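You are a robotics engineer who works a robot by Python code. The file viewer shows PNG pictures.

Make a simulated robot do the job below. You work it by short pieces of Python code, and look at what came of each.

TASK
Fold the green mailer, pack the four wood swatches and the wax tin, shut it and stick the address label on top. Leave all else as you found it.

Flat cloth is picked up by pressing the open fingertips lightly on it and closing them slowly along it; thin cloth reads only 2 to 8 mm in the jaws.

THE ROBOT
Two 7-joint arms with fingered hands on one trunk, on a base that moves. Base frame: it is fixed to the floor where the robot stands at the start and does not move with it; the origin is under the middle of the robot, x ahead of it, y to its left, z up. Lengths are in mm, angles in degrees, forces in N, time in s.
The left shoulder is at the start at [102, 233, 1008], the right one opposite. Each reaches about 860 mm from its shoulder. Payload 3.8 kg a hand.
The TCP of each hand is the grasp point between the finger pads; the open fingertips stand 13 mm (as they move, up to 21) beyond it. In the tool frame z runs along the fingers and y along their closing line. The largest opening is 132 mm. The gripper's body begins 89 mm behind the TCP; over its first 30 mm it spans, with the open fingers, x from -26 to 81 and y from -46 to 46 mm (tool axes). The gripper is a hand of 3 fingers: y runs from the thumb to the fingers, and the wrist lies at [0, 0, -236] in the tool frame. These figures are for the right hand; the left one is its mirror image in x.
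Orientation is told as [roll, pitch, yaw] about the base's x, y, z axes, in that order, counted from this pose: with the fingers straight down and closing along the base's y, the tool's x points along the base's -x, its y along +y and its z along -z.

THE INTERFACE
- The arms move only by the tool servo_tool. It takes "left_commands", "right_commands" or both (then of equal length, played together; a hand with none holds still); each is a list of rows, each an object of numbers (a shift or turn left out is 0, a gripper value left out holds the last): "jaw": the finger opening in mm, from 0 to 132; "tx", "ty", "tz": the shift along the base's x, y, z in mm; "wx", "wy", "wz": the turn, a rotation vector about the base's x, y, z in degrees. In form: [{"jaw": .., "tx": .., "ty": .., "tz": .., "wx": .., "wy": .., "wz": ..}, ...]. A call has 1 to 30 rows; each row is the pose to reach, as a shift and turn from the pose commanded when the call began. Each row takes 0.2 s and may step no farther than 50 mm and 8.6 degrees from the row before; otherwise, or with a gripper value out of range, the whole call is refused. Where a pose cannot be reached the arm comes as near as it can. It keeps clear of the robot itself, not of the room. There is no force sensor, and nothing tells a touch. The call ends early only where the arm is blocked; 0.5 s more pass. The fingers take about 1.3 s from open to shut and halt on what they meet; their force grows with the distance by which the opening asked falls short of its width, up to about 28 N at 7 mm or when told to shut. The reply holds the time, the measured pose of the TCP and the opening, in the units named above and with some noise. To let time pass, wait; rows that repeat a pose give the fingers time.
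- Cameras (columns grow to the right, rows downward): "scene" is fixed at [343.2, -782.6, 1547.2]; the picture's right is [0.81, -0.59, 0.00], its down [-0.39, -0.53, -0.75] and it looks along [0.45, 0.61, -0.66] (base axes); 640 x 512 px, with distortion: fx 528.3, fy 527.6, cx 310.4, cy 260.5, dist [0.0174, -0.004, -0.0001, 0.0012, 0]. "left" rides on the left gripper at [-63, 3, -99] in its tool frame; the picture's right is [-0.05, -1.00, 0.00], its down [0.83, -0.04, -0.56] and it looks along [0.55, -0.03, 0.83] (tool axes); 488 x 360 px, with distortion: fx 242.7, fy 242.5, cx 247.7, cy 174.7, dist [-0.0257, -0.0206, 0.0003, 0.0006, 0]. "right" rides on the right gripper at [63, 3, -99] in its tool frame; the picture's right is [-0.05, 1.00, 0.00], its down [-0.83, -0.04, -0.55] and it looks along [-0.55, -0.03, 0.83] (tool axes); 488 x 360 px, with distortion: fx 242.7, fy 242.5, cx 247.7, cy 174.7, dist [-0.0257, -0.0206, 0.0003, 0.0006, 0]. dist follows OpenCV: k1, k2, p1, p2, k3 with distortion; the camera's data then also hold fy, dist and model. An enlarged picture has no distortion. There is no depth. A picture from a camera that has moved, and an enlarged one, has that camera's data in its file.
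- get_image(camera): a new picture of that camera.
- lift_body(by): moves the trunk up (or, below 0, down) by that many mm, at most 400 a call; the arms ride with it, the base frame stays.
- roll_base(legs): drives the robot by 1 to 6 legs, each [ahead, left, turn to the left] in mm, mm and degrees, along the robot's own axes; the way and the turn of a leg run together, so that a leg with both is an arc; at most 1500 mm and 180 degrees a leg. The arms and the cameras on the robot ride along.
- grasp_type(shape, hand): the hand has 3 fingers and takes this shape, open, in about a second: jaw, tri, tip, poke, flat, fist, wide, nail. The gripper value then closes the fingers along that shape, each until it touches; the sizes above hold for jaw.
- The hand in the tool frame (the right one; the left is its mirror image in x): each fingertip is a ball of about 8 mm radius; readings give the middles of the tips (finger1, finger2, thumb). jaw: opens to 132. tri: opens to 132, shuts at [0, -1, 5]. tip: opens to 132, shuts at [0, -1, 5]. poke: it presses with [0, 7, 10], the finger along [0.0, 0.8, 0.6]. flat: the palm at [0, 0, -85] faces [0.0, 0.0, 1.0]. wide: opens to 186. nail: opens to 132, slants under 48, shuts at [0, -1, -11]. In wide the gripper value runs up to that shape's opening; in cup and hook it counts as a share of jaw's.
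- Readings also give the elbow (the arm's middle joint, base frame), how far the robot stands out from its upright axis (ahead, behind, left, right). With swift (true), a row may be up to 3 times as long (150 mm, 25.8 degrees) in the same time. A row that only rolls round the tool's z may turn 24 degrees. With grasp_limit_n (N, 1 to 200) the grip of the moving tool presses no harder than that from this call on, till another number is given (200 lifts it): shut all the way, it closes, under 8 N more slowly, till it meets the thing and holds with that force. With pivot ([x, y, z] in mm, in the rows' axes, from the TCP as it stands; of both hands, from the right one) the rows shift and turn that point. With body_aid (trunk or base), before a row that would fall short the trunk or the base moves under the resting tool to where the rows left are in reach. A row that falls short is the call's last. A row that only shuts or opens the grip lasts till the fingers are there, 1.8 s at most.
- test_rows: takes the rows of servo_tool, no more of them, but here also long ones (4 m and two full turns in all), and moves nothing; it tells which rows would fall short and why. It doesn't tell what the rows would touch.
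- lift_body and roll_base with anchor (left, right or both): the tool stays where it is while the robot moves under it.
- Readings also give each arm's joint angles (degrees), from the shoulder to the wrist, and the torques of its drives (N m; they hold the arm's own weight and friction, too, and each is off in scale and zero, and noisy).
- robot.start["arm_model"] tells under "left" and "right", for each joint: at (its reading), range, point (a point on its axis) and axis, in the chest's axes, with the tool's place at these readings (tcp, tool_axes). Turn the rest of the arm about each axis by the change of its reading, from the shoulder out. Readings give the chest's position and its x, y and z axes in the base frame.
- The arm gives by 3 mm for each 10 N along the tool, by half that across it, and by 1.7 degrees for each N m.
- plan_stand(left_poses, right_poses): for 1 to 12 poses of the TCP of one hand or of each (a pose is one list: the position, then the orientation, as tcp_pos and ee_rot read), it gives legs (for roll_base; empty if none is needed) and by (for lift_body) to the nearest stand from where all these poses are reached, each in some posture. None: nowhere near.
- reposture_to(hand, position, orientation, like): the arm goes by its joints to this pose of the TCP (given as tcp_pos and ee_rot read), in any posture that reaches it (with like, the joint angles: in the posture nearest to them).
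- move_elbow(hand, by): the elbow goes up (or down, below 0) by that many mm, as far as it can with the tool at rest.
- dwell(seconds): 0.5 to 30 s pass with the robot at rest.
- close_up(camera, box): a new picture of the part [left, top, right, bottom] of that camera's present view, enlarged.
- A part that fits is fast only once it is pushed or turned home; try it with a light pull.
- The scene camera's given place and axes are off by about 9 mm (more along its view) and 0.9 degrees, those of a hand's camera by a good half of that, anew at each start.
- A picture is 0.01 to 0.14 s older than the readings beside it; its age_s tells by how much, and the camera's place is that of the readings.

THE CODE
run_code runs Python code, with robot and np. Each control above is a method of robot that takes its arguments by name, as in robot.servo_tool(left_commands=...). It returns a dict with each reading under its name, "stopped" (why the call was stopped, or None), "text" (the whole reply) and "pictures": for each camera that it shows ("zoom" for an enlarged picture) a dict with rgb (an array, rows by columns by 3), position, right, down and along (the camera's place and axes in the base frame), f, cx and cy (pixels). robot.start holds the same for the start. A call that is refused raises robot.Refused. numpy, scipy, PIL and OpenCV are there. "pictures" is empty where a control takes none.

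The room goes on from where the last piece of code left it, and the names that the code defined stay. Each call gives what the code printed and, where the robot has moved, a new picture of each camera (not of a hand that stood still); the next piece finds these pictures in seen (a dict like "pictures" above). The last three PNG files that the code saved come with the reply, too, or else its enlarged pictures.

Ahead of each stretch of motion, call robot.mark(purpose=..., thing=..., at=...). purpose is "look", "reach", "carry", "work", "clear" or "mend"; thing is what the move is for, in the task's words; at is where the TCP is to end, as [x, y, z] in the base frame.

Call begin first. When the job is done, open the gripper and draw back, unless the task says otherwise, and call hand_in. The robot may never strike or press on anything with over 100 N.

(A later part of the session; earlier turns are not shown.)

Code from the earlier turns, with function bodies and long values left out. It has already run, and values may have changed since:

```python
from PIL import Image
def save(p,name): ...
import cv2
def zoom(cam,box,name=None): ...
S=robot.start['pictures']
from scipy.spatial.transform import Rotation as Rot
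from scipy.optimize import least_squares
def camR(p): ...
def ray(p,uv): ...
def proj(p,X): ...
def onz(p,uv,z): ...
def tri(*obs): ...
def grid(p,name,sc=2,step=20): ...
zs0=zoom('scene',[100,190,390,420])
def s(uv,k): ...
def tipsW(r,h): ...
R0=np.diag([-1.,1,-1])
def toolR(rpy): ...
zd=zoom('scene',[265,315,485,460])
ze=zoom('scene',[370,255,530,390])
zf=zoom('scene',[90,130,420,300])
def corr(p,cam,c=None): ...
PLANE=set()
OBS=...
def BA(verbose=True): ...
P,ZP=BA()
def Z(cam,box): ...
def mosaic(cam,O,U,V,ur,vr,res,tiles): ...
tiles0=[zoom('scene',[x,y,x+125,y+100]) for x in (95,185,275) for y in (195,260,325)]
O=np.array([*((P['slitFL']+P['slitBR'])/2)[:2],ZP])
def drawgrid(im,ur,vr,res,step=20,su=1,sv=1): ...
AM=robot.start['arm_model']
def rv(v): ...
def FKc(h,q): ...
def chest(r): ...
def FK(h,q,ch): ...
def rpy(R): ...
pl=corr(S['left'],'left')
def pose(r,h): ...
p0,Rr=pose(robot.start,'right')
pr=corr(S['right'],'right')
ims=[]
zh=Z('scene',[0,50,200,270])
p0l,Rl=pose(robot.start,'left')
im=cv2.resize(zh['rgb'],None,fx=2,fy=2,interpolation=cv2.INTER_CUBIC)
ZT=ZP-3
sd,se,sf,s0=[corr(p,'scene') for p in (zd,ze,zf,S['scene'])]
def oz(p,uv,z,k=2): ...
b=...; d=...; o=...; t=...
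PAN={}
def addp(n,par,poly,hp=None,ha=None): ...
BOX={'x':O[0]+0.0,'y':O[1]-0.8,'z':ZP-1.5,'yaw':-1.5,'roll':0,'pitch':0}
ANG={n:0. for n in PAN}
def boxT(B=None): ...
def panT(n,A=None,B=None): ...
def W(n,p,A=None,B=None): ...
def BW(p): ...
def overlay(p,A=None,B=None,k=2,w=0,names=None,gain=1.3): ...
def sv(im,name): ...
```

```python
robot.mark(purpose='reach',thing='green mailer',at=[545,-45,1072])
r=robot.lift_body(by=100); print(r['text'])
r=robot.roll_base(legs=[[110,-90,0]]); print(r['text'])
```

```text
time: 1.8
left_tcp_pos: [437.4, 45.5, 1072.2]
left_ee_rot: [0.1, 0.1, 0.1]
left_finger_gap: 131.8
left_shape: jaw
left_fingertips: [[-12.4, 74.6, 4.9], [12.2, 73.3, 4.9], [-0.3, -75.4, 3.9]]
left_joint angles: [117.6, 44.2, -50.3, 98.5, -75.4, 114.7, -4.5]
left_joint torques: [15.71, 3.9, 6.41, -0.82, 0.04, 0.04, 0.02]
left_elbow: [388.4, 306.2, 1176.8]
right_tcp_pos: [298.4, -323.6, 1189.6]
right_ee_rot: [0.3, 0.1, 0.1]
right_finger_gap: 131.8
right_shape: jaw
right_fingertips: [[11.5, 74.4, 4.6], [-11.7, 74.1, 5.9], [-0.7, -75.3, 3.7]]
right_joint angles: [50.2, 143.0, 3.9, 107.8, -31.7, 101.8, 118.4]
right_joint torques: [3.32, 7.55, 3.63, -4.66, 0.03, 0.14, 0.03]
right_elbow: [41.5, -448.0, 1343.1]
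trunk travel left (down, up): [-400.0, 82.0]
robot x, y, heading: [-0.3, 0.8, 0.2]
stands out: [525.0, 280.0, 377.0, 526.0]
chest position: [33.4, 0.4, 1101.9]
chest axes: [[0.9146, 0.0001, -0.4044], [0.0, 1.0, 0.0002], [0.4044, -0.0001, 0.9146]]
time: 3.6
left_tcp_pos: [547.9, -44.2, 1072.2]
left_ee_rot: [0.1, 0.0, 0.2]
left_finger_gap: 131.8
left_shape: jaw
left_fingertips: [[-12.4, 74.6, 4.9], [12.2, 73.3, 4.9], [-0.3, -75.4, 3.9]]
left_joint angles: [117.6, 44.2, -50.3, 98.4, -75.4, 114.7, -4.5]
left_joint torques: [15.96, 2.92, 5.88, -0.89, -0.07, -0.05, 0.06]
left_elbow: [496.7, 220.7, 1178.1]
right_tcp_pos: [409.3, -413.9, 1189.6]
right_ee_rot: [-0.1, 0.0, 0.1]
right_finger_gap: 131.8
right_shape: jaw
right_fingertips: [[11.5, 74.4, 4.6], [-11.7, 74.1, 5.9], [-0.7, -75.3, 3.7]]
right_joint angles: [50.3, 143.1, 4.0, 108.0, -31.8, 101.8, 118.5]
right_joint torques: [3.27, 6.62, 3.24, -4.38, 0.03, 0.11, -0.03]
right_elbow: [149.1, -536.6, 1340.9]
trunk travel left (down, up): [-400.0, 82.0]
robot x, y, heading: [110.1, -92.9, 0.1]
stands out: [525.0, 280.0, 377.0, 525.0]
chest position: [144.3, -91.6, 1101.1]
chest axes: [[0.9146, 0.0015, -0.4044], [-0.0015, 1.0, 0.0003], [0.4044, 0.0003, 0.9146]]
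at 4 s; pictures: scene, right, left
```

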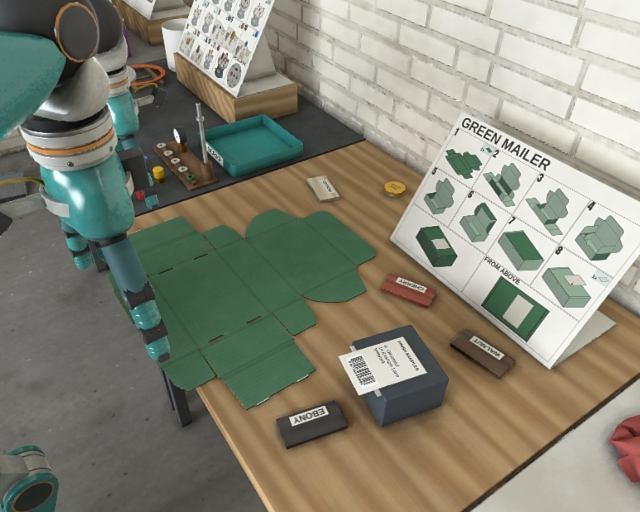

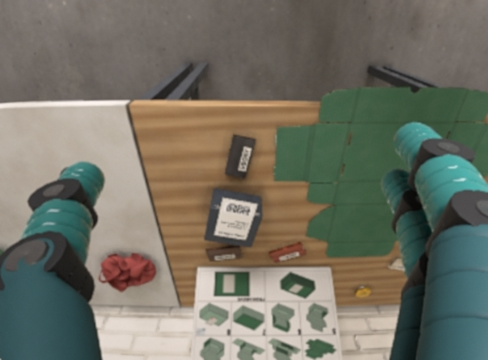

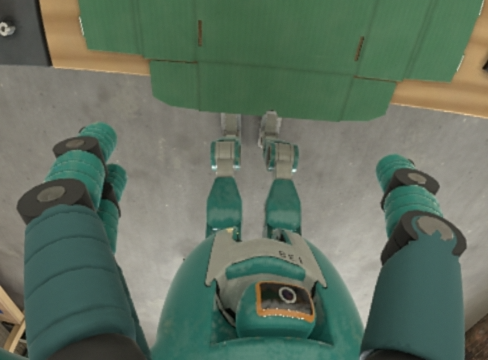

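```python
from scipy.spatial.transform import Slerp
from scipy.interpolate import PchipInterpolator
LAST=r
CMD={h:list(pose(r,h))+[132.] for h in('left','right')}
SHAPE={'left':'jaw','right':'jaw'}
def ori(z,y):
    z=np.array(z,float); z/=np.linalg.norm(z); y=np.array(y,float); y=y-z*(y@z); y/=np.linalg.norm(y)
    return np.array([np.cross(y,z),y,z]).T
def ang(Ra,Rb): return np.degrees(np.linalg.norm(Rot.from_matrix(Rb@Ra.T).as_rotvec()))
def path(h,keys,step=45,astep=8,n=None,smooth=True,start=None):
    """keys: list of (pos,R,jaw); returns dense poses, evenly timed"""
    K=[tuple(start or CMD[h])]; 
    for k in keys:
        K.append((K[-1][0] if k[0] is None else np.array(k[0],float), K[-1][1] if k[1] is None else k[1], K[-1][2] if len(k)<3 or k[2] is None else k[2]))
    d=[max(np.linalg.norm(b[0]-a[0])/step,ang(a[1],b[1])/astep,abs(b[2]-a[2])/25,1e-3) for a,b in zip(K,K[1:])]
    t=np.concatenate([[0],np.cumsum(d)])
    Pp=np.array([k[0] for k in K]); J=[k[2] for k in K]
    f=PchipInterpolator(t,Pp) if smooth and len(K)>2 else (lambda x: np.array([np.interp(x,t,Pp[:,i]) for i in range(3)]))
    sl=Slerp(t,Rot.from_matrix([k[1] for k in K]))
    N=n or max(1,int(np.ceil(t[-1]-1e-6)))
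    while True:
        out=[(np.array(f(x)),sl(min(x,t[-1])).as_matrix(),float(np.interp(x,t,J))) for x in np.linspace(0,t[-1],N+1)[1:]]
        Q=[K[0]]+out
        if n or all(np.linalg.norm(b[0]-a[0])<49.5 for a,b in zip(Q,Q[1:])): return out
        N+=1
def rows(h,ps,start=None):
    p0,R0_,j0=start or CMD[h]; out=[]
    for p,R,j in ps:
        d=p-p0; w=np.degrees(Rot.from_matrix(R@R0_.T).as_rotvec())
        out.append(dict(tx=float(d[0]),ty=float(d[1]),tz=float(d[2]),wx=float(w[0]),wy=float(w[1]),wz=float(w[2]),jaw=float(j)))
    return out
def test(left=None,right=None):
    kw={}
    if left: kw['left_commands']=rows('left',left)
    if right: kw['right_commands']=rows('right',right)
    return robot.test_rows(**kw)['text']
def rep(r,hs=('left','right')):
    for h in hs:
        p,R=pose(r,h)
        print(h,'tcp',p,'err',p-CMD[h][0],'aerr',np.round(np.degrees(Rot.from_matrix(R@CMD[h][1].T).as_rotvec()),1),'gap',r[h+'_finger_gap'],'tips',r[h+'_fingertips'],'\n    q',r[h+'_joint angles'],'tau',r[h+'_joint torques'],'elbow',r[h+'_elbow'])
    print('t',r['time'],'stopped',r['stopped'],'chest',r['chest position'])
def go(left=None,right=None,quiet=False,**kw):
    global LAST
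    n=max(len(left or []),len(right or []))
    if left and len(left)<n: left=left+[left[-1]]*(n-len(left))
    if right and len(right)<n: right=right+[right[-1]]*(n-len(right))
    for i in range(0,n,30):
        a={}
        for h,ps in(('left',left),('right',right)):
            if ps: a[h+'_commands']=rows(h,ps[i:i+30])
        r=robot.servo_tool(**a,**kw); LAST=r
        for h,ps in(('left',left),('right',right)):
            if ps: CMD[h]=list(ps[i:i+30][-1])
        extra=[l for l in r['text'].split('\n') if not any(l.startswith(k) for k in('time','left_','right_','trunk travel','robot x','stands out','chest '))]
        if extra: print('NOTE',extra)
        if r['stopped']: print('STOPPED',r['stopped']); rep(r); raise RuntimeError('stopped')
    if not quiet: rep(r,[h for h,ps in(('left',left),('right',right)) if ps])
    return r
def pic(cam): return corr(robot.get_image(camera=cam)['pictures'][cam],cam)
# hand model: spheres in tool frame
def finger(ty,tz=5.,slant=0.):
    tip=np.array([ty,tz]); a=np.radians(slant); dip=tip-23*np.array([-np.sin(a),np.cos(a)]); m=np.array([35.,-89])
    d=dip-m; L=np.linalg.norm(d); l1,l2=48.5,33.
    if L>=l1+l2: pip=m+d*l1/(l1+l2)
    else:
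        x=(l1*l1-l2*l2+L*L)/(2*L); y=np.sqrt(max(l1*l1-x*x,0)); e=d/L; pip=m+e*x+np.array([e[1],-e[0]])*y
    pts=[(tip,8.5)]+[(q,9.5) for q in np.linspace(tip,dip,4)[1:]]+[(q,10) for q in np.linspace(dip,pip,5)[1:]]+[(q,10.5) for q in np.linspace(pip,m,6)[1:]]
    return pts
def hand(h,gap,tz=5.,slant=0.):
    g=1 if h=='right' else -1; out=[];nm=[]
    for n_,x,sg in(('f1',12,1),('f2',-12,1),('th',0,-1)):
        for i,(q,r_) in enumerate(finger(gap/2+8,tz,slant)): out.append([g*x,sg*q[0],q[1],r_]); nm.append(n_+('tip' if i==0 else '.%d'%i))
    for y in(-30,-10,10,30):
        for x in(-11,11):
            for z in(-100,-120,-140): out.append([x,y,z,17]); nm.append('body')
    for z in(-160,-180): out.append([0,0,z,35]); nm.append('flange')
    out.append([0,0,-205,42]); nm.append('wrist'); out.append([0,0,-236,44]); nm.append('wrist')
    out.append([g*68,3,-107,17]); nm.append('cam'); out.append([g*45,3,-112,9]); nm.append('cam');out.append([g*50,3,-135,8]); nm.append('cable')
    for z in(-105,-125):
        for y in(-12,12): out.append([-g*30,y,z,12]); nm.append('backbox')
    return np.array(out),nm
def handW(h,ps,**k):
    Hs,nm=hand(h,ps[2],**k); return Hs[:,:3]@ps[1].T+ps[0],Hs[:,3],nm
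def dpanel(X,n,A=None,B=None):
    R,t=panT(n,A,B); L=(X-t)@R; poly=PAN[n][1][:,:2].astype(np.float32)
    d2=np.array([max(0,-cv2.pointPolygonTest(poly,(float(a),float(b)),True)) for a,b in L[:,:2]])
    return np.hypot(d2,np.maximum(np.abs(L[:,2])-1.5,0))
OBST={'disp':((770.4,-465.3,838),(55,60,40),-16),'label':((741,-456.5,878),(57.5,38.5,1),-16),'ebony':((618.3,-439.5,804.3),(50,25,5),-16.3),'cherry':((951.7,-317.5,804.3),(50,25,5),-67.2),'walnut':((945.4,-506.6,804.3),(50,25,5),-82.6),'pickled':((1034.5,65,804.3),(48,25,5),73.5),'rod':((825,270,905),(12,12,105),0),'redcap':((669,306,820),(25,25,22),0),'table':((520+400,-90-19,ZT-15),(400,900,15),-2.8)}
def dobst(X,n):
    if n=='card':
        o=np.array([1027,-387,ZT]); up=np.array([147,-7,268.]); up/=np.linalg.norm(up); e=np.array([.045,.999,0]); R=np.array([e,up,np.cross(e,up)]).T
        L=(X-o)@R-[0,153,0]; return np.linalg.norm(np.maximum(np.abs(L)-[213,153,2],0),axis=1)
    c,hs,yw=OBST[n]; L=(X-c)@rv([0,0,yw]); q=np.abs(L)-hs
    return np.linalg.norm(np.maximum(q,0),axis=1)+np.minimum(q.max(1),0)
def clear(h,ps,A=None,B=None,other=None,thr=8,**k):
    X,rr,nm=handW(h,ps,**k); res=[]
    for n in PAN:
        d=dpanel(X,n,A,B)-rr; i=d.argmin()
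        if d[i]<thr: res.append((n,nm[i],round(float(d[i]),1)))
    for n in list(OBST)+['card']:
        d=dobst(X,n)-rr; i=d.argmin()
        if d[i]<thr*(1 if n=='table' else 2.5): res.append((n,nm[i],round(float(d[i]),1)))
    if other is not None:
        Y,r2,n2=handW('left' if h=='right' else 'right',other); d=np.linalg.norm(X[:,None]-Y[None],axis=2)-rr[:,None]-r2[None]; i,j=np.unravel_index(d.argmin(),d.shape)
        if d[i,j]<30: res.append(('other:'+n2[j],nm[i],round(float(d[i,j]),1)))
    return res
sv(overlay(Z('left',[60,0,488,180]),w=1.5),'a.png'); sv(overlay(Z('right',[200,70,488,290]),w=1.5),'b.png')
```

```text
at 4 s; pictures: a.png, b.png
```

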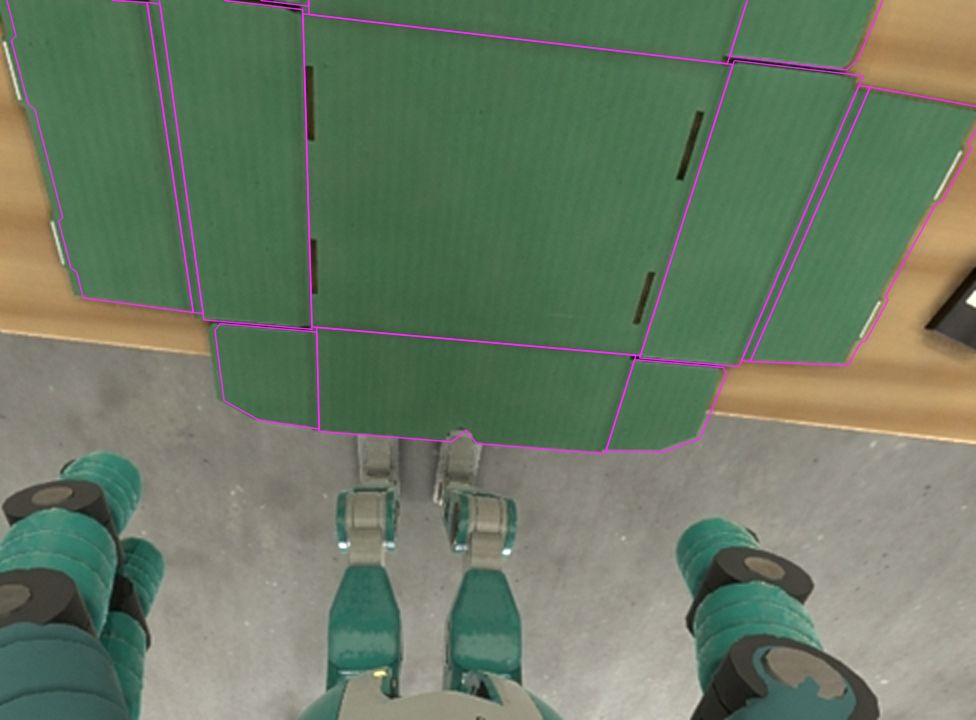

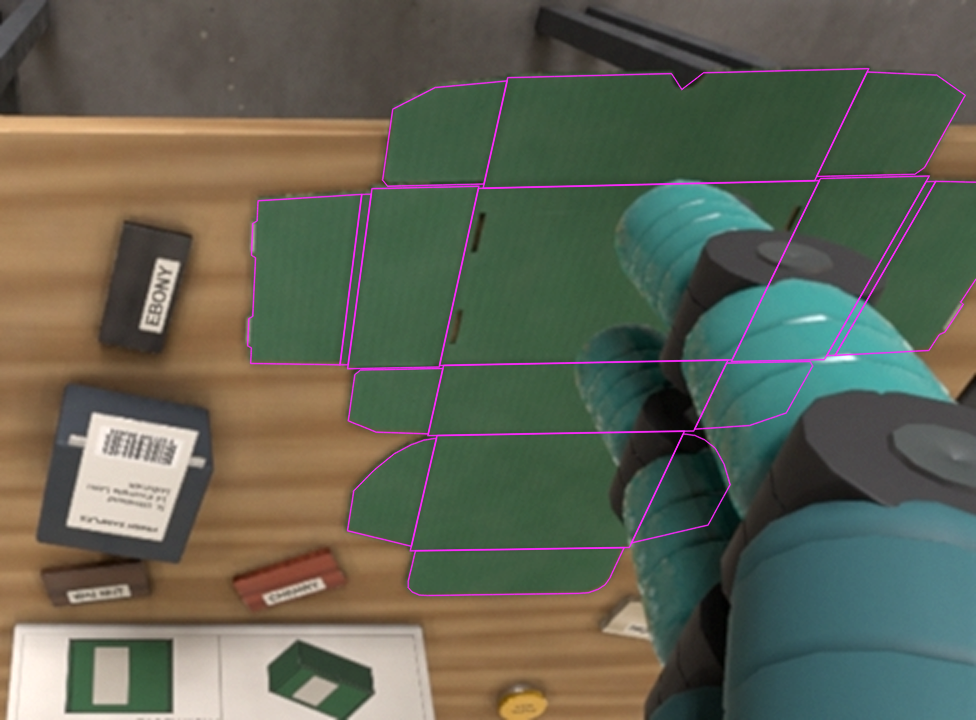

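```python
def blob(cam,X,kind,half=16,raw=None):
    if raw is None:
        full=pic(cam); c=proj(full,X)[0]; H_,W_=full['rgb'].shape[:2]
        hw=W_/12; hh=H_/12
        l=min(max(c[0]-hw,0),W_-2*hw); t=min(max(c[1]-hh,0),H_-2*hh)
        raw=zoom(cam,[l,t,l+2*hw,t+2*hh])
    p=corr(raw,cam); c=proj(p,X)[0]
    im=p['rgb'].astype(float); 
    sc=(im[...,0]-im[...,1]*0.8) if kind=='slot' else im.min(2)*1.0
    if kind=='bar': sc=im[...,2]
    y0,y1,x0,x1=[int(v) for v in (max(c[1]-20,0),c[1]+20,max(c[0]-20,0),c[0]+20)]
    sm=cv2.GaussianBlur(sc,(0,0),1.5)
    if kind=='slot':
        sm=-cv2.GaussianBlur(im[...,1]-im[...,0],(0,0),1.5); bg=np.median(sm[y0:y1,x0:x1])
        bg=np.percentile(sm[y0:y1,x0:x1],10)
    else: bg=np.percentile(sm[y0:y1,x0:x1],80) if False else np.percentile(sm[y0:y1,x0:x1],60)
    w=sm[y0:y1,x0:x1]; iy,ix=np.unravel_index(w.argmax(),w.shape)
    th=(w.max()+bg)/2
    n,lab=cv2.connectedComponents((sm>th).astype(np.uint8)); m=lab==lab[y0+iy,x0+ix]
    ys,xs=np.nonzero(m); return raw,(xs.mean(),ys.mean()),c,m.sum()
FE={}
for sn,g in(('L',1),('R',-1)):
    for fn,f in(('n',-1),('f',1)):
        FE['slot'+sn+fn]=('slot',BW([f*39.5,g*108.8,1.5])); FE['bar'+sn+fn]=('bar',BW([f*39.5,g*267.8,2]))
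NEW=[]
for cam,ks in(('left',list(FE)),('right',['slotRn','slotRf','barRn','barRf','slotLn','barLf'])):
    for k in ks:
        raw,uv,c,n=blob(cam,FE[k][1],FE[k][0]); print(cam,k,np.array(uv),np.array(uv)-c,n,raw['f']); NEW.append((k,cam,raw,uv,raw['f']/242*0.35))
for k in FE:
    for t in tiles0:
        c=proj(corr(t,'scene'),FE[k][1])[0]
        if 60<c[0]<580 and 40<c[1]<472:
            raw,uv,c,n=blob('scene',FE[k][1],FE[k][0],raw=t); print('scene',k,np.array(uv)-c,n); NEW.append((k,'scene',raw,uv,1.5)); break
```

```text
left slotLn [229.5 179. ] [-17.6  -5.2] 3000 1363.8
left barLn [239.5 172.3] [-21.2  -4.9] 493 1185.1
left slotLf [231.3 202.2] [ -9.2 442.2] 3053 1358.2
left barLf [130.9  42.1] [-86.2 258.8] 11104 1151.9
left slotRn [226.6 182.2] [-10.2  -4. ] 2485 1330.8
left barRn [294.9 187.2] [-11.4  -1.8] 376 1154.4
left slotRf [159.3 220.4] [-88.8 310.4] 15428 1262.1
left barRf [427.7  56.6] [-14.1   2.3] 517 1046.1
right slotRn [242.8 177.8] [ 2.1 -3.9] 945 1421.9
right slotRf [241.9 177.5] [ 0.4 -3. ] 738 1431.0
right barRn [242.  176.6] [-1.4 -4.3] 245 1447.5
right barRf [241.3 176. ] [-2.3 -3.7] 201 1450.8
right slotLn [208.8 255.3] [-21.7  69.8] 31211 1265.3
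Traceback (most recent call last):
  File "code19", line 29, in <module>
    raw,uv,c,n=blob(cam,FE[k][1],FE[k][0]); print(cam,k,np.array(uv),np.array(uv)-c,n,raw['f']); NEW.append((k,cam,raw,uv,raw['f']/242*0.35))
               ~~~~^^^^^^^^^^^^^^^^^^^^^^^
  File "code19", line 17, in blob
    else: bg=np.percentile(sm[y0:y1,x0:x1],80) if False else np.percentile(sm[y0:y1,x0:x1],60)
                                                             ~~~~~~~~~~~~~^^^^^^^^^^^^^^^^^^^^
IndexError: index -1 is out of bounds for axis 0 with size 0
at 4 s; pictures: 072_zoom.png, 074_zoom.png, 076_zoom.png
```

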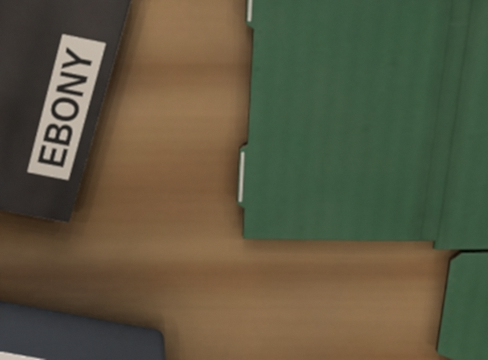

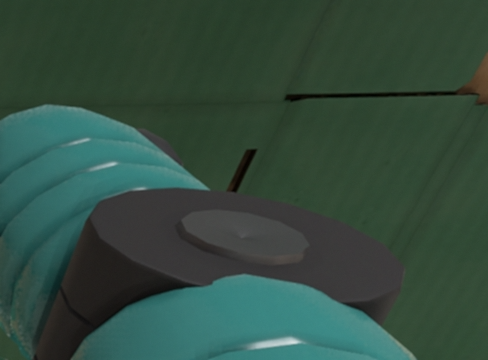

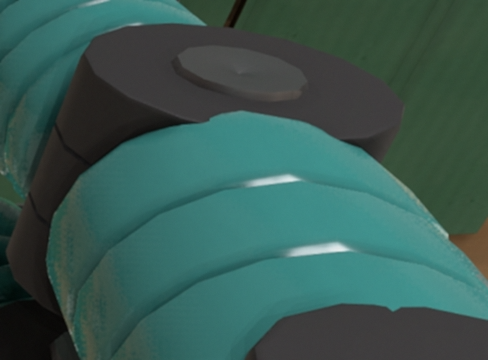

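```python
good={('slotLn','left'),('barLn','left'),('slotRn','left'),('barRn','left'),('barRf','left'),('slotRn','right'),('slotRf','right'),('barRn','right'),('barRf','right')}
NEW=[o for o in NEW if (o[0],o[1]) in good]
for k in ('slotLn','barLn','slotRn','barRn','barRf','slotRf'):
    for t in tiles0:
        c=proj(corr(t,'scene'),FE[k][1])[0]
        if 45<c[0]<595 and 30<c[1]<482:
            raw,uv,c,n=blob('scene',FE[k][1],FE[k][0],raw=t); print('scene',k,np.array(uv)-c,n); NEW.append((k,'scene',raw,uv,1.5)); break
NEW=[(a,b,c,d,e if b=='scene' else e*1.5) for a,b,c,d,e in NEW]
OBS+=NEW; PLANE|={'slotLn','slotRn','slotRf','barLn','barRn','barRf'}
P,ZP=BA(False)
for k in ('slotLn','barLn','slotRn','barRn','barRf','slotRf'): print(k,P[k],P[k]-FE[k][1])
for k,uv in dict(slitFL=(-76.3,112.5),slitFR=(-76.3,-112.5),slitBR=(76.3,-112.5),lidR0=(149.5,-104.5),lidL0=(149.5,104.5),lidR1=(293.5,-104.5),lidL1=(293.5,104.5),dustR_b=(264,-168),dustL_b=(264,168)).items(): print(k,P[k]-BW([*uv,1.5]))
sv(np.zeros((8,8,3),np.uint8),'a.png')
```

```text
scene slotLn [-1.7 -0.1] 582
scene barLn [-1.4  2.3] 181
scene slotRn [-0.6  0.1] 934
scene barRn [0.4 1.4] 281
scene barRf [0.6 1.4] 252
scene slotRf [-0.1  0.1] 805
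scene [-0.92, 7.65, -2.02, -0.56, 1.13, -0.08] sd [2.53, 2.52, 3.04, 0.15, 0.15, 0.18]
left [-3.59, -3.17, -4.29, -0.62, 0.81, 0.33] sd [0.89, 0.94, 0.94, 0.3, 0.2, 0.14]
right [2.61, -2.0, 8.39, 0.21, 0.1, 0.03] sd [0.75, 0.65, 0.81, 0.16, 0.15, 0.12]
plane 803.7405816742433 1.3735649989764496 cost 24.13821775005869 241
[('R2', 'r', [-0.2, 0.5]), ('R0', 'r', [1.1, -0.1]), ('R1', 'r', [-0.3, -1.3]), ('L2', 'l', [0.1, 0.2]), ('L0', 'l', [-1.2, -1.0]), ('L1', 'l', [0.7, 0.3]), ('L2', 's', [0.6, 0.9]), ('L1', 's', [0.1, 0.9]), ('R2', 's', [0.2, -0.3])]
slotLn [588.8  19.6 803.5] [-1.3  1.2  1.1]
barLn [592.9 178.  803.5] [-1.4  0.7  0.7]
slotRn [ 583.  -198.5  803.6] [-1.4  0.6  1.2]
barRn [ 578.6 -357.9  803.9] [-1.6  0.2  1.1]
barRf [ 657.1 -359.9  803.7] [-2.1  0.3  0.8]
slotRf [ 661.6 -201.   803.7] [-1.8  0.2  1.4]
slitFL [-1.7  1.9  1.8]
slitFR [-1.4 -0.5  1.1]
slitBR [-1.9 -1.1  1.6]
lidR0 [-1.9 -1.5  1.4]
lidL0 [-1.4  1.4  1.6]
lidR1 [-3.8 -1.8  1.6]
lidL1 [-3.1 -0.6  1.2]
dustR_b [-3.2 -1.   1.6]
dustL_b [-3.6 -0.5  1.4]
at 4 s; pictures: a.png
```

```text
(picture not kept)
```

```python
ZT=800.;ZP=803.
BOX.update(x=BOX['x']-1.3,y=BOX['y']+0.3,z=801.5)
OBST['table']=((520+400,-90-19,ZT-15),(400,900,15),-2.8)
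def BR(): return boxT()[0]
def Rz(a): return rv([0,0,a])
def Rx(a): return rv([a,0,0])
def Ry(a): return rv([0,a,0])
def fmt(c): return ' '.join('%s/%s:%.0f'%x for x in c)
Rh=BR()@Rz(180)@R0
hold=BW([10,0,1.5+13])
# left: turn on the way, come down over the base
def turnkeys(p0,p1,R1,mid):
    return [((p0+p1)/2+[0,0,20],mid,None),(p1,R1,None)]
L1=path('left',[((CMD['left'][0]+hold)/2+[15,0,10],Rz(90)@R0,132),(hold+[0,0,12],Rh,132)],astep=8.4)
Rf=BR()@Rz(25)@Ry(-52)@R0
def contact(h,R,gap,pan,A,p,n,lo=-30,hi=70,pen=0,**k):
    # slide p along n until the hand just touches the panel
    Hs,nm=hand(h,gap,**k); X0=Hs[:,:3]@R.T
    for c in np.arange(hi,lo,-0.5):
        d=dpanel(X0+p+n*c,pan,A)-Hs[:,3]
        if d.min()<=0: return p+n*(c-pen),nm[d.argmin()]
    return None,None
Hf=np.array([-74.5,0,0])
FW={}
for th in (0,10,20,30,40,50,60,70,80,90,100,110,120):
    A=dict(ANG,front=th); t=np.radians(th); d=np.array([-np.cos(t),0,np.sin(t)]); n=np.array([-np.sin(t),0,-np.cos(t)])
    rr=np.interp(th,[0,40,70],[62,56,52])
    tipoff=Rf@np.array([0,-33,5.])
    p,nm=contact('right',Rf,50,'front',A,BW(Hf+rr*d+[0,-45,0])-tipoff,BR()@n)
    FW[th]=p; print(th,p,nm,fmt(clear('right',(p,Rf,50),A,other=(hold,Rh,132),thr=12)),'|',fmt(clear('left',(hold,Rh,132),A)))
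pre=FW[0]+[-38,0,-4]
R1=path('right',[(pre+[-5,-60,120],None if 0 else Rz(15)@Ry(-35)@R0,70),(pre,Rf,50)],n=len(L1))
print(len(L1),test(L1,R1))
for ps in R1[-8:]: print(ps[0],fmt(clear('right',ps,thr=15)))
```

```text
0 [ 471.1 -103.8  778.6] th.4 front/th.4:-0 | base/f1tip:-0 table/f1tip:2
10 [ 469.9 -103.8  794.9] th.4 front/th.4:-0 | base/f1tip:-0 table/f1tip:2
20 [ 472.  -103.9  809.3] th.3 front/th.3:-0 | base/f1tip:-0 table/f1tip:2
30 [ 476.5 -104.   821.6] th.2 front/th.2:-0 | base/f1tip:-0 table/f1tip:2
40 [ 483.1 -104.2  832.1] th.2 front/th.2:-0 | base/f1tip:-0 table/f1tip:2
50 [ 490.6 -104.4  840.3] thtip front/thtip:-0 | base/f1tip:-0 table/f1tip:2
60 [ 497.7 -104.5  845.8] thtip front/thtip:-0 | base/f1tip:-0 table/f1tip:2
70 [ 506.3 -104.8  850.2] thtip front/thtip:-0 | base/f1tip:-0 table/f1tip:2
80 [ 514.2 -105.   854.1] thtip front/thtip:-0 | base/f1tip:-0 table/f1tip:2
90 [ 523.  -105.2  856.6] thtip front/thtip:-0 | base/f1tip:-0 table/f1tip:2
100 [ 532.2 -105.4  857.5] thtip front/thtip:-0 | base/f1tip:-0 table/f1tip:2
110 [ 541.4 -105.7  856.9] thtip front/thtip:-0 | base/f1tip:-0 table/f1tip:2
120 [ 550.8 -105.9  854.4] thtip front/thtip:-0 | base/f1tip:-0 table/f1tip:2
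22 right hand would fall short: row 10, 11, 12, 13, 14, 15, 16, 17, 18, 19, 20, 21, 22 (row 10: joint 4 at its end (1 is at the shoulder); short by 21.0 mm and 2.0 degrees; the last pose is in reach with the trunk moved by 50.0 mm; with body_aid the robot looks for a place from which the rows are in reach)
left fingertips at the last pose, as now bent (base frame): [[622.0, -165.0, 823.0], [646.0, -166.0, 823.0], [638.0, -17.0, 824.0]]
right fingertips at the last pose, as now bent (base frame): [[400.0, -36.0, 763.0], [414.0, -31.0, 782.0], [466.0, -170.0, 773.0]]
[ 426.7 -180.4  920.8] 
[ 427.7 -167.9  901.2] 
[ 428.7 -155.9  881.3] 
[ 429.6 -144.5  860.8] 
[ 430.5 -133.6  839.7] 
[ 431.4 -123.3  818.3] 
[ 432.2 -113.4  796.5] 
[ 433.1 -103.8  774.6]
at 4 s; pictures: scene
```

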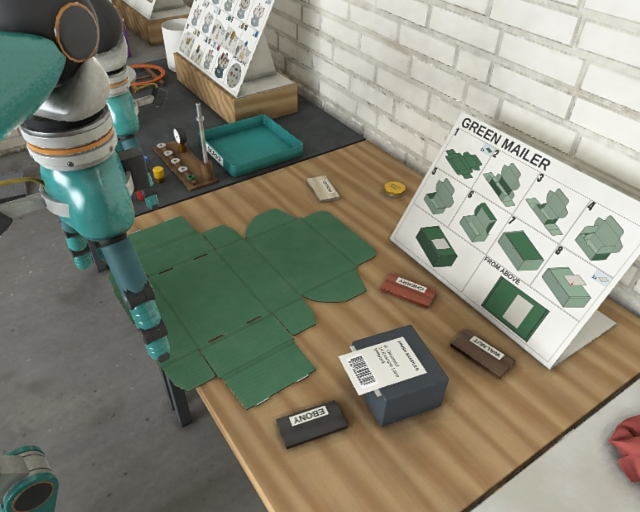

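```python
Rf=BR()@Rz(52)@Ry(-60)@Rz(-35)@R0
print(np.round(Rf,2))
FW={}
for th in (0,10,20,30,40,50,60,70,80,90,100,110,120):
    A=dict(ANG,front=th); t=np.radians(th); d=np.array([-np.cos(t),0,np.sin(t)]); n=np.array([-np.sin(t),0,-np.cos(t)])
    rr=np.interp(th,[0,40,70],[62,56,52])
    tipoff=Rf@np.array([-12,8,5.])
    p,nm=contact('right',Rf,0,'front',A,BW(Hf+rr*d+[0,-55,0])-tipoff,BR()@n)
    FW[th]=p; print(th,p,nm,fmt(clear('right',(p,Rf,0),A,other=(hold,Rh,132),thr=14)))
pre=FW[0]+[-30,-10,-4]
def fromw(w,R): return np.array(w,float)+R[:,2]*236
Rm=Slerp([0,1],Rot.from_matrix([CMD['right'][1],Rf]))(0.62).as_matrix()
R1=path('right',[(fromw([370,-460,1110],Rm),Rm,40),(pre,Rf,0)],n=len(L1))
print(len(L1),test(L1,R1))
for ps in R1[-10:]: print(ps[0],ps[0]-236*ps[1][:,2],fmt(clear('right',ps,thr=20)))
```

```text
[[-0.7 -0.5  0.6]
 [ 0.1  0.7  0.7]
 [-0.7  0.5 -0.5]]
0 [ 480.  -151.2  765.5] f2.4 front/f2.4:-0
10 [ 478.7 -151.2  780.8] f2.4 front/f2.4:-0
20 [ 480.6 -151.2  795.2] f2.3 front/f2.3:-0 earFR/th.8:14
30 [ 484.9 -151.4  807.7] f2.3 front/f2.3:-0 earFR/th.8:13
40 [ 491.7 -151.5  818.7] f2.3 front/f2.3:-0 earFR/th.8:12
50 [ 499.2 -151.7  827. ] f2.1 front/f2.1:-0 earFR/th.7:13
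60 [ 506.6 -151.9  832.7] f2tip front/f2tip:-0 earFR/th.7:13
70 [ 515.3 -152.2  837.1] f2tip front/f2tip:-0 earFR/th.7:13
80 [ 523.1 -152.4  841. ] f2tip front/f2tip:-0 earFR/th.7:13
90 [ 532.  -152.6  843.5] f2tip front/f2tip:-0 earFR/th.7:12
100 [ 539.7 -152.8  844.7] thtip front/thtip:-0 earFR/th.7:13
110 [ 546.1 -153.   845.3] thtip front/thtip:-0
120 [ 553.2 -153.1  845. ] thtip front/thtip:-0
22 right hand would fall short: row 10, 11, 12, 13, 14, 15, 16, 17, 18, 19, 20, 21, 22 (row 10: joint 2, 4 at its end (1 is at the shoulder); short by 7.0 mm and 1.0 degrees; another posture of the arm reaches the last pose; with body_aid the robot looks for a place from which the rows are in reach)
left fingertips at the last pose, as now bent (base frame): [[622.0, -165.0, 823.0], [646.0, -166.0, 823.0], [638.0, -17.0, 824.0]]
right fingertips at the last pose, as now bent (base frame): [[411.0, -101.0, 788.0], [428.0, -103.0, 805.0], [486.0, -213.0, 723.0]]
[ 466.9 -340.8  896.2] [ 363.9 -453.8 1076. ] 
[ 466.7 -327.8  878.8] [ 359.8 -446.3 1052.6] 
[ 466.3 -312.5  861.8] [ 355.7 -436.4 1029.5] 
[ 465.5 -295.1  845.5] [ 351.4 -424.4 1006.7] 
[ 464.4 -276.   829.8] [ 347.1 -410.4  984.2] 
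[ 462.8 -255.3  814.7] [ 342.4 -394.7  962.3] earFR/thtip:7
[ 460.6 -233.2  800.3] [ 337.5 -377.4  940.7] front/f2tip:14 earFR/thtip:5
[ 457.8 -210.   786.6] [ 332.2 -358.9  919.8] front/f2tip:2 earFR/f2tip:4
[ 454.3 -186.   773.7] [ 326.3 -339.3  899.3] front/f2.1:12 earFR/f2.2:19
[ 450.  -161.2  761.5] [ 320.  -318.9  879.5]
at 4 s; pictures: scene
```

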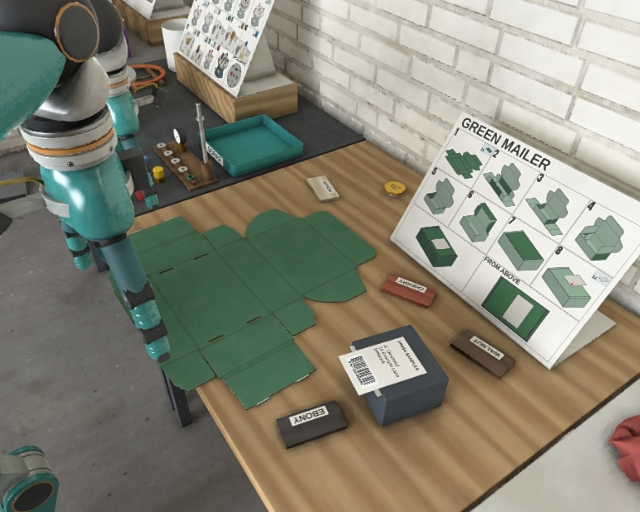

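```python
def IK(h,p,R,q0,ch=None,elb=None,w=0.02):
    ch=ch or chest(LAST); lo,hi=np.array(AM[h]['range']).T
    def f(q):
        pp,RR,pts,_=FK(h,q,ch)
        e=[*(pp-p),*(np.degrees(Rot.from_matrix(RR@R.T).as_rotvec())*4)]
        e+=list((pts[3]-elb)*w) if elb is not None else list((q-q0)*w)
        return np.array(e)
    res=least_squares(f,np.clip(q0,lo+.01,hi-.01),bounds=(lo,hi)); q=res.x
    return q,np.linalg.norm(res.fun[:6]),FK(h,q,ch)[2][3]
for elb in ([150,-450,800],[150,-600,950],[100,-600,1100]):
    for q0 in ([20,40,0,120,0,60,0],[20,40,0,120,90,-60,0],[20,40,0,120,-90,60,90]):
        print(IK('right',pre,Rf,np.array(q0,float),elb=np.array(elb)))
pre=FW[0]+[-34,-5,-4]
import itertools
def short(t): return ' || '.join(l[:260] for l in t.split('\n') if 'fingertips' not in l)
for w1,f in (([440,-440,1110],.5),([420,-520,1110],.5),([470,-420,1150],.3),([440,-500,1050],.6)):
    Rm=Slerp([0,1],Rot.from_matrix([CMD['right'][1],Rf]))(f).as_matrix()
    R1=path('right',[(fromw(w1,Rm),Rm,40),(pre+[-15,-40,40],Rf,0),(pre,Rf,0)],n=len(L1))
    print(w1,short(test(None,R1)))
sv(np.zeros((8,8,3),np.uint8),'a.png')
```

```text
(array([  1. ,  29.7, -19.2, 140.8,  34.5, -49. , -72.9]), np.float64(0.0512961612808978), array([  78.9, -485.6,  819.2]))
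(array([  1. ,  29.7, -19.2, 140.8,  34.5, -49. , -72.9]), np.float64(0.05129597299387154), array([  78.9, -485.6,  819.2]))
(array([   0.9,   29.7,  -19.2,  140.8, -145.5,   49. ,  107.1]), np.float64(0.05130817451513196), array([  78.8, -485.6,  819.2]))
(array([ 18.1,  57.5, -42.7, 141.7,   6.1, -36.1, -24.8]), np.float64(0.0390653804518869), array([ 192.6, -589.5,  893.6]))
(array([ 18.1,  57.5, -42.7, 141.7,   6.1, -36.1, -24.8]), np.float64(0.039065389383959356), array([ 192.6, -589.5,  893.6]))
(array([  11.9,   50.9,  -34.8,  141.4, -164. ,   37.8,  140.5]), np.float64(0.09577274659559386), array([ 158. , -570.6,  870.5]))
(array([ 25. ,  62.6, -51. , 142. ,  -3.2, -35.9, -11.3]), np.float64(0.11237697509258254), array([ 224.6, -600.6,  915.3]))
(array([ 25. ,  62.6, -51. , 142. ,  -3.2, -35.9, -11.3]), np.float64(0.11237676708046057), array([ 224.6, -600.6,  915.3]))
(array([  11.9,   51. ,  -34.9,  141.4, -164. ,   37.8,  140.5]), np.float64(0.19073421710708596), array([ 158.2, -570.8,  870.7]))
[440, -440, 1110] right hand would fall short: row 16, 17, 18, 19, 20, 21, 22 (row 16: joint 4, 7 at its end (1 is at the shoulder); short by 16.0 mm and 2.0 degrees; another posture of the arm reaches the last pose; with body_aid the robot looks for a place from which the rows
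[420, -520, 1110] right hand would fall short: row 16, 17, 18, 19, 20, 21, 22 (row 16: joint 2, 4 at its end (1 is at the shoulder); short by 35.0 mm and 3.0 degrees; another posture of the arm reaches the last pose; with body_aid the robot looks for a place from which the rows
[470, -420, 1150] right hand would fall short: row 16, 17, 18, 19, 20, 21, 22 (row 16: joint 1, 4 at its end (1 is at the shoulder); short by 27.0 mm and 4.0 degrees; another posture of the arm reaches the last pose; with body_aid the robot looks for a place from which the rows
[440, -500, 1050] right hand would fall short: row 16, 17, 18, 19, 20, 21, 22 (row 16: joint 4, 7 at its end (1 is at the shoulder); short by 20.0 mm and 2.0 degrees; another posture of the arm reaches the last pose; with body_aid the robot looks for a place from which the rows
at 4 s; pictures: scene, a.png
```

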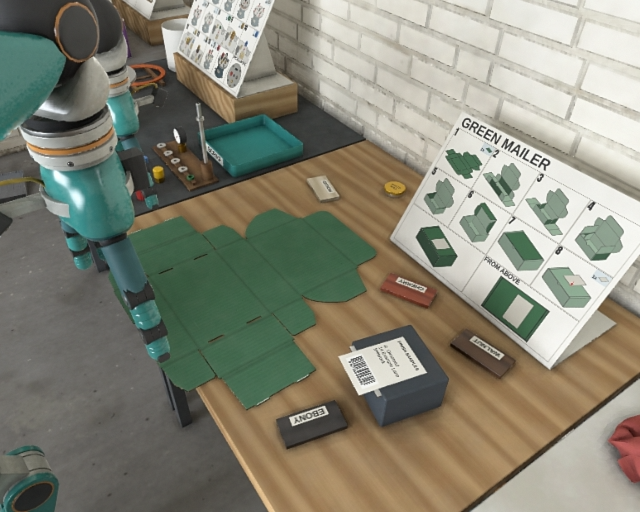

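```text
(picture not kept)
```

```python
Rf=BR()@Rz(50)@Ry(-56)@Rz(-35)@R0
FW={}
for th in (0,10,20,30,40,50,60,70,80,90,100,110,120,130):
    A=dict(ANG,front=th); t=np.radians(th); d=np.array([-np.cos(t),0,np.sin(t)]); n=np.array([-np.sin(t),0,-np.cos(t)])
    rr=np.interp(th,[0,40,70],[62,56,52])
    tipoff=Rf@np.array([-12,8,5.])
    p,nm=contact('right',Rf,0,'front',A,BW(Hf+rr*d+[0,45,0])-tipoff,BR()@n)
    FW[th]=p
    q,e,el=IK('right',p,Rf,np.array([15,40,-30,130,30,-40,-50.]),elb=np.array([170,-500,830]))
    print(th,p,nm,fmt(clear('right',(p,Rf,0),A,other=(hold,Rh,132),thr=14)),q,round(e,2),el)
pre=FW[0]+[-32,-3,-2]
stage=pre+[-25,-15,150]
Rs=Rf
for stage in (pre+[0,10,170],pre+[10,30,200]):
    qs,e,el=IK('right',stage,Rs,np.array([15,40,-30,130,30,-40,-50.]),elb=np.array([200,-520,850])); print(stage,qs,e,el)
    q0=np.array(LAST['right_joint angles'])
    for f in np.linspace(0,1,9):
        p,R,pts,_=FK('right',q0+(qs-q0)*f,chest(LAST)); print('  ',p,pts[3],round(float(np.linalg.norm(np.cross(p-CMD['right'][0],(stage-CMD['right'][0])/np.linalg.norm(stage-CMD['right'][0]))))),fmt(clear('right',(p,R,132),other=CMD['left'],thr=20)))
```

```text
0 [481.9 -51.5 764.3] f2.4 front/f2.4:-0 [ 27.5  26.9 -44.8 134.    6.5 -61.7 -38.2] 0.05 [ 223.1 -447.2  792.2]
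10 [480.3 -51.5 780.2] f2.4 front/f2.4:-0 [ 28.4  26.2 -44.1 136.4   7.2 -65.2 -38.3] 0.06 [ 228.  -442.9  791.4]
20 [482.1 -51.5 795.1] f2.3 front/f2.3:-0 [ 29.6  25.3 -43.  138.1   8.4 -68.4 -38.7] 0.06 [ 235.2 -437.4  790.9]
30 [486.3 -51.6 807.7] f2.3 front/f2.3:-0 [ 31.   24.4 -41.6 139.1   9.9 -71.1 -39.1] 0.07 [ 243.4 -431.8  790.7]
40 [492.9 -51.8 818.8] f2.3 front/f2.3:-0 [ 32.6  23.6 -40.  139.5  11.7 -73.4 -39.5] 0.08 [ 252.8 -426.2  791.2]
50 [500.7 -52.  827.5] f2.1 front/f2.1:-0 [ 34.2  22.9 -38.4 139.3  13.4 -75.  -40. ] 0.09 [ 261.8 -421.5  792.3]
60 [509.  -52.2 833.8] f2tip front/f2tip:-0 [ 35.6  22.4 -36.9 138.8  15.  -76.  -40.5] 0.09 [ 270.  -417.9  793.7]
70 [517.1 -52.4 838. ] f2tip front/f2tip:-0 [ 36.7  22.1 -35.7 138.   16.5 -76.5 -41. ] 0.09 [ 276.9 -415.4  795.2]
80 [525.  -52.6 841.8] f2tip front/f2tip:-0 [ 37.9  21.9 -34.5 137.2  17.8 -76.8 -41.4] 0.1 [ 283.4 -413.1  796.8]
90 [533.8 -52.9 844.3] f2tip front/f2tip:-0 [ 38.9  21.7 -33.4 136.   19.1 -76.8 -42. ] 0.1 [ 289.6 -411.3  798.7]
100 [542.5 -53.1 845.4] thtip front/thtip:-0 [ 39.8  21.6 -32.4 134.7  20.3 -76.5 -42.6] 0.1 [ 294.7 -410.1  800.3]
110 [549.4 -53.3 845.7] thtip front/thtip:-0 [ 40.4  21.6 -31.7 133.6  21.1 -76.1 -43.1] 0.1 [ 298.4 -409.4  801.6]
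120 [556.  -53.4 845.4] thtip front/thtip:-0 other:cam/backbox:26 [ 41.   21.6 -31.1 132.5  21.9 -75.6 -43.6] 0.1 [ 301.6 -408.8  802.8]
130 [563.1 -53.6 844.1] thtip front/thtip:-0 other:cam/backbox:20 [ 41.5  21.6 -30.5 131.2  22.7 -74.9 -44.2] 0.1 [ 304.5 -408.4  804. ]
[449.9 -44.5 932.3] [  32.5  -23.   -29.1  144.    -6.3 -111.2  -74.2] 38.55559316342298 [ 212.4 -179.1  809.4]
   [ 409.  -414.7 1190.2] [ 150.3 -538.  1341.3] 0 
   [ 492.8 -339.5 1131.9] [ 208.1 -606.7 1262.5] 75 
   [ 554.1 -265.7 1124.1] [ 257.5 -639.6 1158.9] 134 
   [ 608.  -228.6 1133.7] [ 291.6 -632.2 1044.6] 191 
   [ 655.5 -222.5 1117.1] [ 306.3 -585.5  935.7] 233 
   [ 679.6 -213.  1057.3] [ 301.3 -505.1  847.5] 248 
   [ 659.  -170.1  977.6] [ 279.9 -401.4  792.7] 223 
   [585.7 -94.9 923.4] [ 247.8 -287.8  779.3] 143 
   [473.6 -20.1 926.7] [ 212.4 -179.1  809.4] 23 
[459.9 -24.5 962.3] [  40.3  -23.   -29.8  144.    -7.  -115.   -68.7] 22.684069584541763 [ 245.  -171.9  819.5]
   [ 409.  -414.7 1190.2] [ 150.3 -538.  1341.3] 0 
   [ 494.3 -337.8 1137.4] [ 206.9 -606.9 1262.5] 75 
   [ 556.5 -262.5 1137.5] [ 258.8 -639.  1160.4] 133 
   [ 610.1 -224.8 1155.6] [ 298.9 -630.1 1048.7] 191 
   [ 657.7 -217.6 1146.7] [ 322.1 -581.3  942.8] 234 
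   [ 683.8 -205.2 1092.8] [ 326.2 -499.   857.2] 248 
   [ 665.7 -158.4 1016.6] [ 312.1 -393.9  803.9] 221 
   [591.9 -81.2 962.1] [ 283.2 -279.9  790.7] 140 other:thtip/backbox:29
   [473.5  -9.1 959.9] [ 245.  -171.9  819.5] 13
at 4 s; pictures: none, as the robot has not moved
```

```python
def frontplan(Rf,v,gap=0,verbose=False):
    FW={}
    for th in (0,10,20,30,40,50,60,70,80,90,100,110,120,130):
        A=dict(ANG,front=th); t=np.radians(th); d=np.array([-np.cos(t),0,np.sin(t)]); n=np.array([-np.sin(t),0,-np.cos(t)])
        rr=np.interp(th,[0,40,70],[62,56,52])
        tipoff=Rf@np.array([-12,8,5.])
        p,nm=contact('right',Rf,gap,'front',A,BW(Hf+rr*d+[0,v,0])-tipoff,BR()@n); FW[th]=p
        if verbose: print(th,p,nm,fmt(clear('right',(p,Rf,gap),A,other=(hold,Rh,132),thr=14)))
    return FW
cands={}
for az,pit,rl in ((15,42,0),(25,45,-10),(15,42,30),(35,48,-20)):
    Rf=BR()@Rz(az)@Ry(-pit)@Rz(rl)@R0
    FW=frontplan(Rf,55); pre=FW[0]+[-28,0,0]
    Rm=Slerp([0,1],Rot.from_matrix([CMD['right'][1],Rf]))(.4).as_matrix()
    R1=path('right',[(fromw([400,-230,1200],Rm),Rm,40),(pre+[-8,-5,50],Rf,0),(pre,Rf,0)],n=18)
    R2=path('right',[(FW[t],Rf,0) for t in (0,20,40,60,80,100,120)],start=R1[-1],step=25)
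    print(az,pit,rl,short(test(None,R1+R2))); cands[(az,pit,rl)]=(Rf,FW,R1,R2)
sv(np.zeros((8,8,3),np.uint8),'a.png')
```

```text
15 42 0 right hand would fall short: row 10, 11, 12, 13, 14, 15, 16, 17, 18, 19, 20, 21, 22, 23, 24, 25 (row 10: joint 2, 7 at its end (1 is at the shoulder); short by 26.0 mm and 3.0 degrees; another posture of the arm reaches the last pose; with body_aid the robot l
25 45 -10 right hand would fall short: row 10, 11, 12, 13, 14, 15, 16, 17, 18, 19, 20, 21, 22, 23, 24, 25 (row 10: joint 2, 7 at its end (1 is at the shoulder); short by 20.0 mm and 2.0 degrees; another posture of the arm reaches the last pose; with body_aid the robot l
15 42 30 right hand would fall short: row 10, 11, 12, 13, 14, 15, 16, 17, 18, 19, 20, 21, 22, 23, 24, 25, 26 (row 10: joint 2, 7 at its end (1 is at the shoulder); short by 13.0 mm and 2.0 degrees; another posture of the arm reaches the last pose; with body_aid the rob
35 48 -20 right hand would fall short: row 10, 11, 12, 13, 14, 15, 16, 17, 18, 19, 20, 21, 22, 23, 24, 25 (row 10: joint 2, 7 at its end (1 is at the shoulder); short by 12.0 mm and 1.0 degrees; another posture of the arm reaches the last pose; with body_aid the robot l
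at 4 s; pictures: scene, a.png
```

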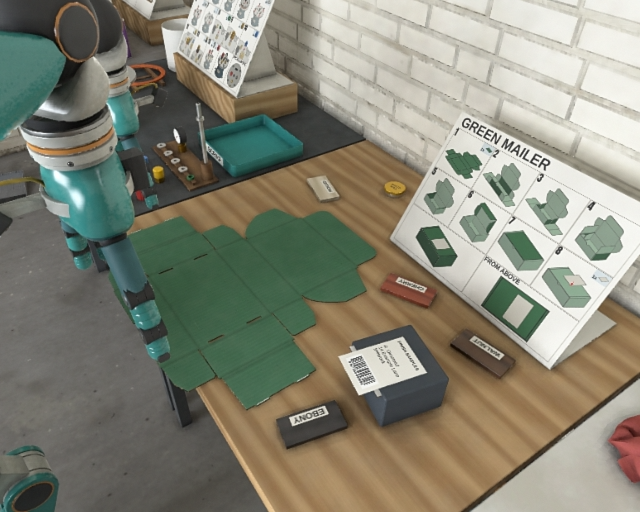

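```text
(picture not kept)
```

```python
def chs(dx=0,dy=0,top=False):
    c,R=chest(LAST)
    if top: c=c+[-22,0,82]; R=Ry(14)
    return c+[dx,dy,0],R
def fam(h,p,R,ch,elb):
    out={}
    for q0 in ([40,50,-30,100,40,-70,0],[40,50,-30,100,40,-70,120],[40,50,-30,100,40,-70,-120],[40,50,-30,100,-120,70,0],[40,50,-30,100,-120,70,120],[40,50,-30,100,-120,70,-120]):
        q,e,el=IK(h,np.array(p,float),R,np.array(q0,float),ch,np.array(elb,float))
        k='+' if q[5]>0 else '-'; sc=e*20+np.linalg.norm(el-elb)
        if k not in out or sc<out[k][0]: out[k]=(sc,q,e,el)
    return out
KP=[('front',FW[0],Rf,0),('scoop',(860,-265,815),ori((0,.75,-.66),(0,.66,.75)),130),('sidepinch',(735,-235,960),ori((0,1,-.2),(-.87,0,.5)),130),
    ('ears+90',(622,-255,845),ori((0,.1,-1),(-1,0,0)),60),('ears-90',(622,-255,845),ori((0,.1,-1),(1,0,0)),60),('sscoop',(620,-360,815),ori((0,.75,-.66),(0,.66,.75)),60),('spinch',(622,-203,840),R0,60),('hold',(627,-90,815),R0,60)]
for top in (False,True):
  print('top',top)
  for nm,p,R,dx in KP:
    ch=chs(dx,0,top); sh=FK('right',[40,50,0,90,0,0,0],ch)[2][1]; wr=np.array(p)-236*R[:,2]
    o=fam('right',p,R,ch,(sh+wr)/2+[0,-200,-200])
    for k in o: print('  ',nm,k,o[k][1],round(o[k][2],1),o[k][3])
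```

```text
top False
   front - [ 38.5  21.  -55.8 133.3  -7.1 -85.2 -31.2] 0.0 [ 278.1 -401.7  792.1]
   front + [  7.9 -10.6 -37.2 131.7 164.   75.6 102.2] 2.3 [  97.3 -256.1  785.4]
   scoop - [ 69.3  41.8 -16.9  58.6  93.2 -88.2 -76.7] 0.1 [ 563.5 -474.3  946.3]
   scoop + [ 69.3  41.8 -16.9  58.6 -86.8  88.2 103.3] 0.1 [ 563.5 -474.3  946.3]
   sidepinch - [  46.4   48.5   -1.5   97.1  121.6  -76.8 -122.1] 0.0 [ 465.3 -541.6  901. ]
   sidepinch + [ 46.4  48.5  -1.5  97.1 -58.4  76.8  57.9] 0.0 [ 465.3 -541.6  901. ]
   ears+90 - [  65.2   46.2  -25.2  115.5   70.8 -115.  -116.7] 0.0 [ 474.3 -498.   940.6]
   ears+90 + [  65.2   46.2  -25.2  115.5 -109.2  115.    63.4] 0.0 [ 474.3 -498.   940.6]
   ears-90 - [  65.2   46.2  -25.2  115.5   70.8 -115.    63.4] 0.0 [ 474.3 -498.   940.6]
   ears-90 + [  65.2   46.2  -25.2  115.5 -109.2  115.  -116.6] 0.0 [ 474.3 -498.   940.6]
   sscoop - [ 33.7  49.    9.3  97.8  96.5 -96.9 -68.5] 0.0 [ 334.8 -561.5  884.5]
   sscoop + [ 33.7  49.    9.3  97.9 -83.5  96.9 111.5] 0.0 [ 334.7 -561.5  884.5]
   spinch - [  75.    41.2  -38.2  111.9   69.4 -115.   -17.9] 0.1 [ 511.3 -455.4  959.9]
   spinch + [  75.    41.2  -38.2  111.9 -110.6  115.   162.1] 0.1 [ 511.3 -455.4  959.9]
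   hold - [  79.6   22.5  -43.4   98.2   58.5 -115.   -15.6] 0.1 [ 528.5 -349.4  939.4]
   hold + [  79.6   22.5  -43.4   98.2 -121.5  115.   164.4] 0.1 [ 528.5 -349.4  939.4]
top True
   front - [ 26.9  22.2 -60.  118.5  -9.5 -67.  -27.3] 0.0 [ 240.8 -419.8  879.1]
   front + [ 124.8  -15.5 -147.   116.3 -164.    68.1  -75.9] 12.6 [ 404.9 -107.6 1214.7]
   scoop - [ 68.2  31.2 -25.1  28.1  94.7 -83.1 -97.9] 0.4 [ 570.5 -421.  1045.2]
   scoop + [ 68.1  31.2 -25.1  28.2 -85.3  83.1  82.1] 0.4 [ 570.4 -421.1 1045.2]
   sidepinch - [  38.3   43.2  -11.5   84.1  121.6  -77.1 -137.1] 0.0 [ 443.7 -525.7  973. ]
   sidepinch + [ 38.3  43.2 -11.5  84.1 -58.4  77.1  42.9] 0.0 [ 443.7 -525.7  973. ]
   ears+90 - [  47.4   34.2  -24.9  106.2   53.4 -111.7 -130.6] 0.0 [ 420.  -468.   967.3]
   ears+90 + [  47.4   34.2  -24.9  106.2 -126.6  111.7   49.5] 0.0 [ 420.  -468.   967.3]
   ears-90 - [  47.4   34.2  -24.9  106.2   53.4 -111.7   49.5] 0.0 [ 420.  -468.   967.3]
   ears-90 + [  47.4   34.2  -24.9  106.2 -126.6  111.7 -130.5] 0.0 [ 420.  -468.   967.3]
   sscoop - [ 27.8  45.5  -3.6  83.8  93.6 -89.1 -81.7] 0.0 [ 321.3 -548.8  962.4]
   sscoop + [ 27.8  45.5  -3.6  83.8 -86.4  89.1  98.3] 0.0 [ 321.3 -548.8  962.4]
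   spinch - [  53.3   27.   -32.7  102.2   47.5 -115.   -34.5] 0.0 [ 446.5 -420.   968.6]
   spinch + [  53.3   27.   -32.7  102.2 -132.5  115.   145.5] 0.0 [ 446.5 -420.1  968.6]
   hold - [  59.2   11.2  -38.5   87.1   38.9 -110.9  -31.5] 0.1 [ 461.5 -324.4  966.7]
   hold + [  59.2   11.2  -38.5   87.1 -141.1  110.9  148.5] 0.1 [ 461.5 -324.5  966.7]
at 4 s; pictures: none, as the robot has not moved
```

```python
Rf=BR()@Rz(50)@Ry(-56)@Rz(-35)@R0
FW=frontplan(Rf,45); pre=FW[0]+[-32,-3,-2]
q0=np.array(LAST['right_joint angles']); ch=chest(LAST); best=[]
rng=np.random.default_rng(0)
def seg_dev(p,a,b):
    t=np.clip((p-a)@(b-a)/((b-a)@(b-a)),0,1); return np.linalg.norm(p-a-t*(b-a))
for it in range(400):
    az=rng.uniform(40,85); pit=rng.uniform(30,65); Rs=BR()@Rz(az)@Ry(-pit)@Rz(-35-(az-50)*.7)@R0
    st=np.array([rng.uniform(400,480),rng.uniform(-200,-40),rng.uniform(800,900)])
    wr=st-236*Rs[:,2]
    if np.linalg.norm(wr-[190,-325,1110])<262: continue
    elb=np.array([250,-560,rng.uniform(820,1000)])
    qs,e,el=IK('right',st,Rs,np.array([15,40,-30,130,30,-40,-50.]),elb=elb)
    if e>1 or qs[5]>-25: continue
    dev=0;cl=1e3
    for f in np.linspace(0,1,21):
        p,R,pts,_=FK('right',q0+(qs-q0)*f,ch); dev=max(dev,seg_dev(p,CMD['right'][0],st))
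        X,rr,nm=handW('right',(p,R,132))
        L=(X-[500+400,-90,790])  # table+mailer slab from x=475
        d=np.hypot(np.maximum(472-X[:,0],0),np.maximum(X[:,2]-803,0))-rr
        Y,r2,_=handW('left',CMD['left']); d2=(np.linalg.norm(X[:,None]-Y[None],axis=2)-rr[:,None]-r2[None]).min()
        cl=min(cl,d.min(),d2)
    best.append((np.linalg.norm(st-pre)+2*ang(Rs,Rf),dev,cl,az,pit,st,Rs,qs,el))
ok=sorted([b for b in best if b[1]<195 and b[2]>30],key=lambda b:b[0]); print(len(best),len(ok))
for b in ok[:6]: print([round(float(x)) for x in b[:5]],b[5],b[7],b[8])
```

```text
48 0
at 4 s; pictures: none, as the robot has not moved
```

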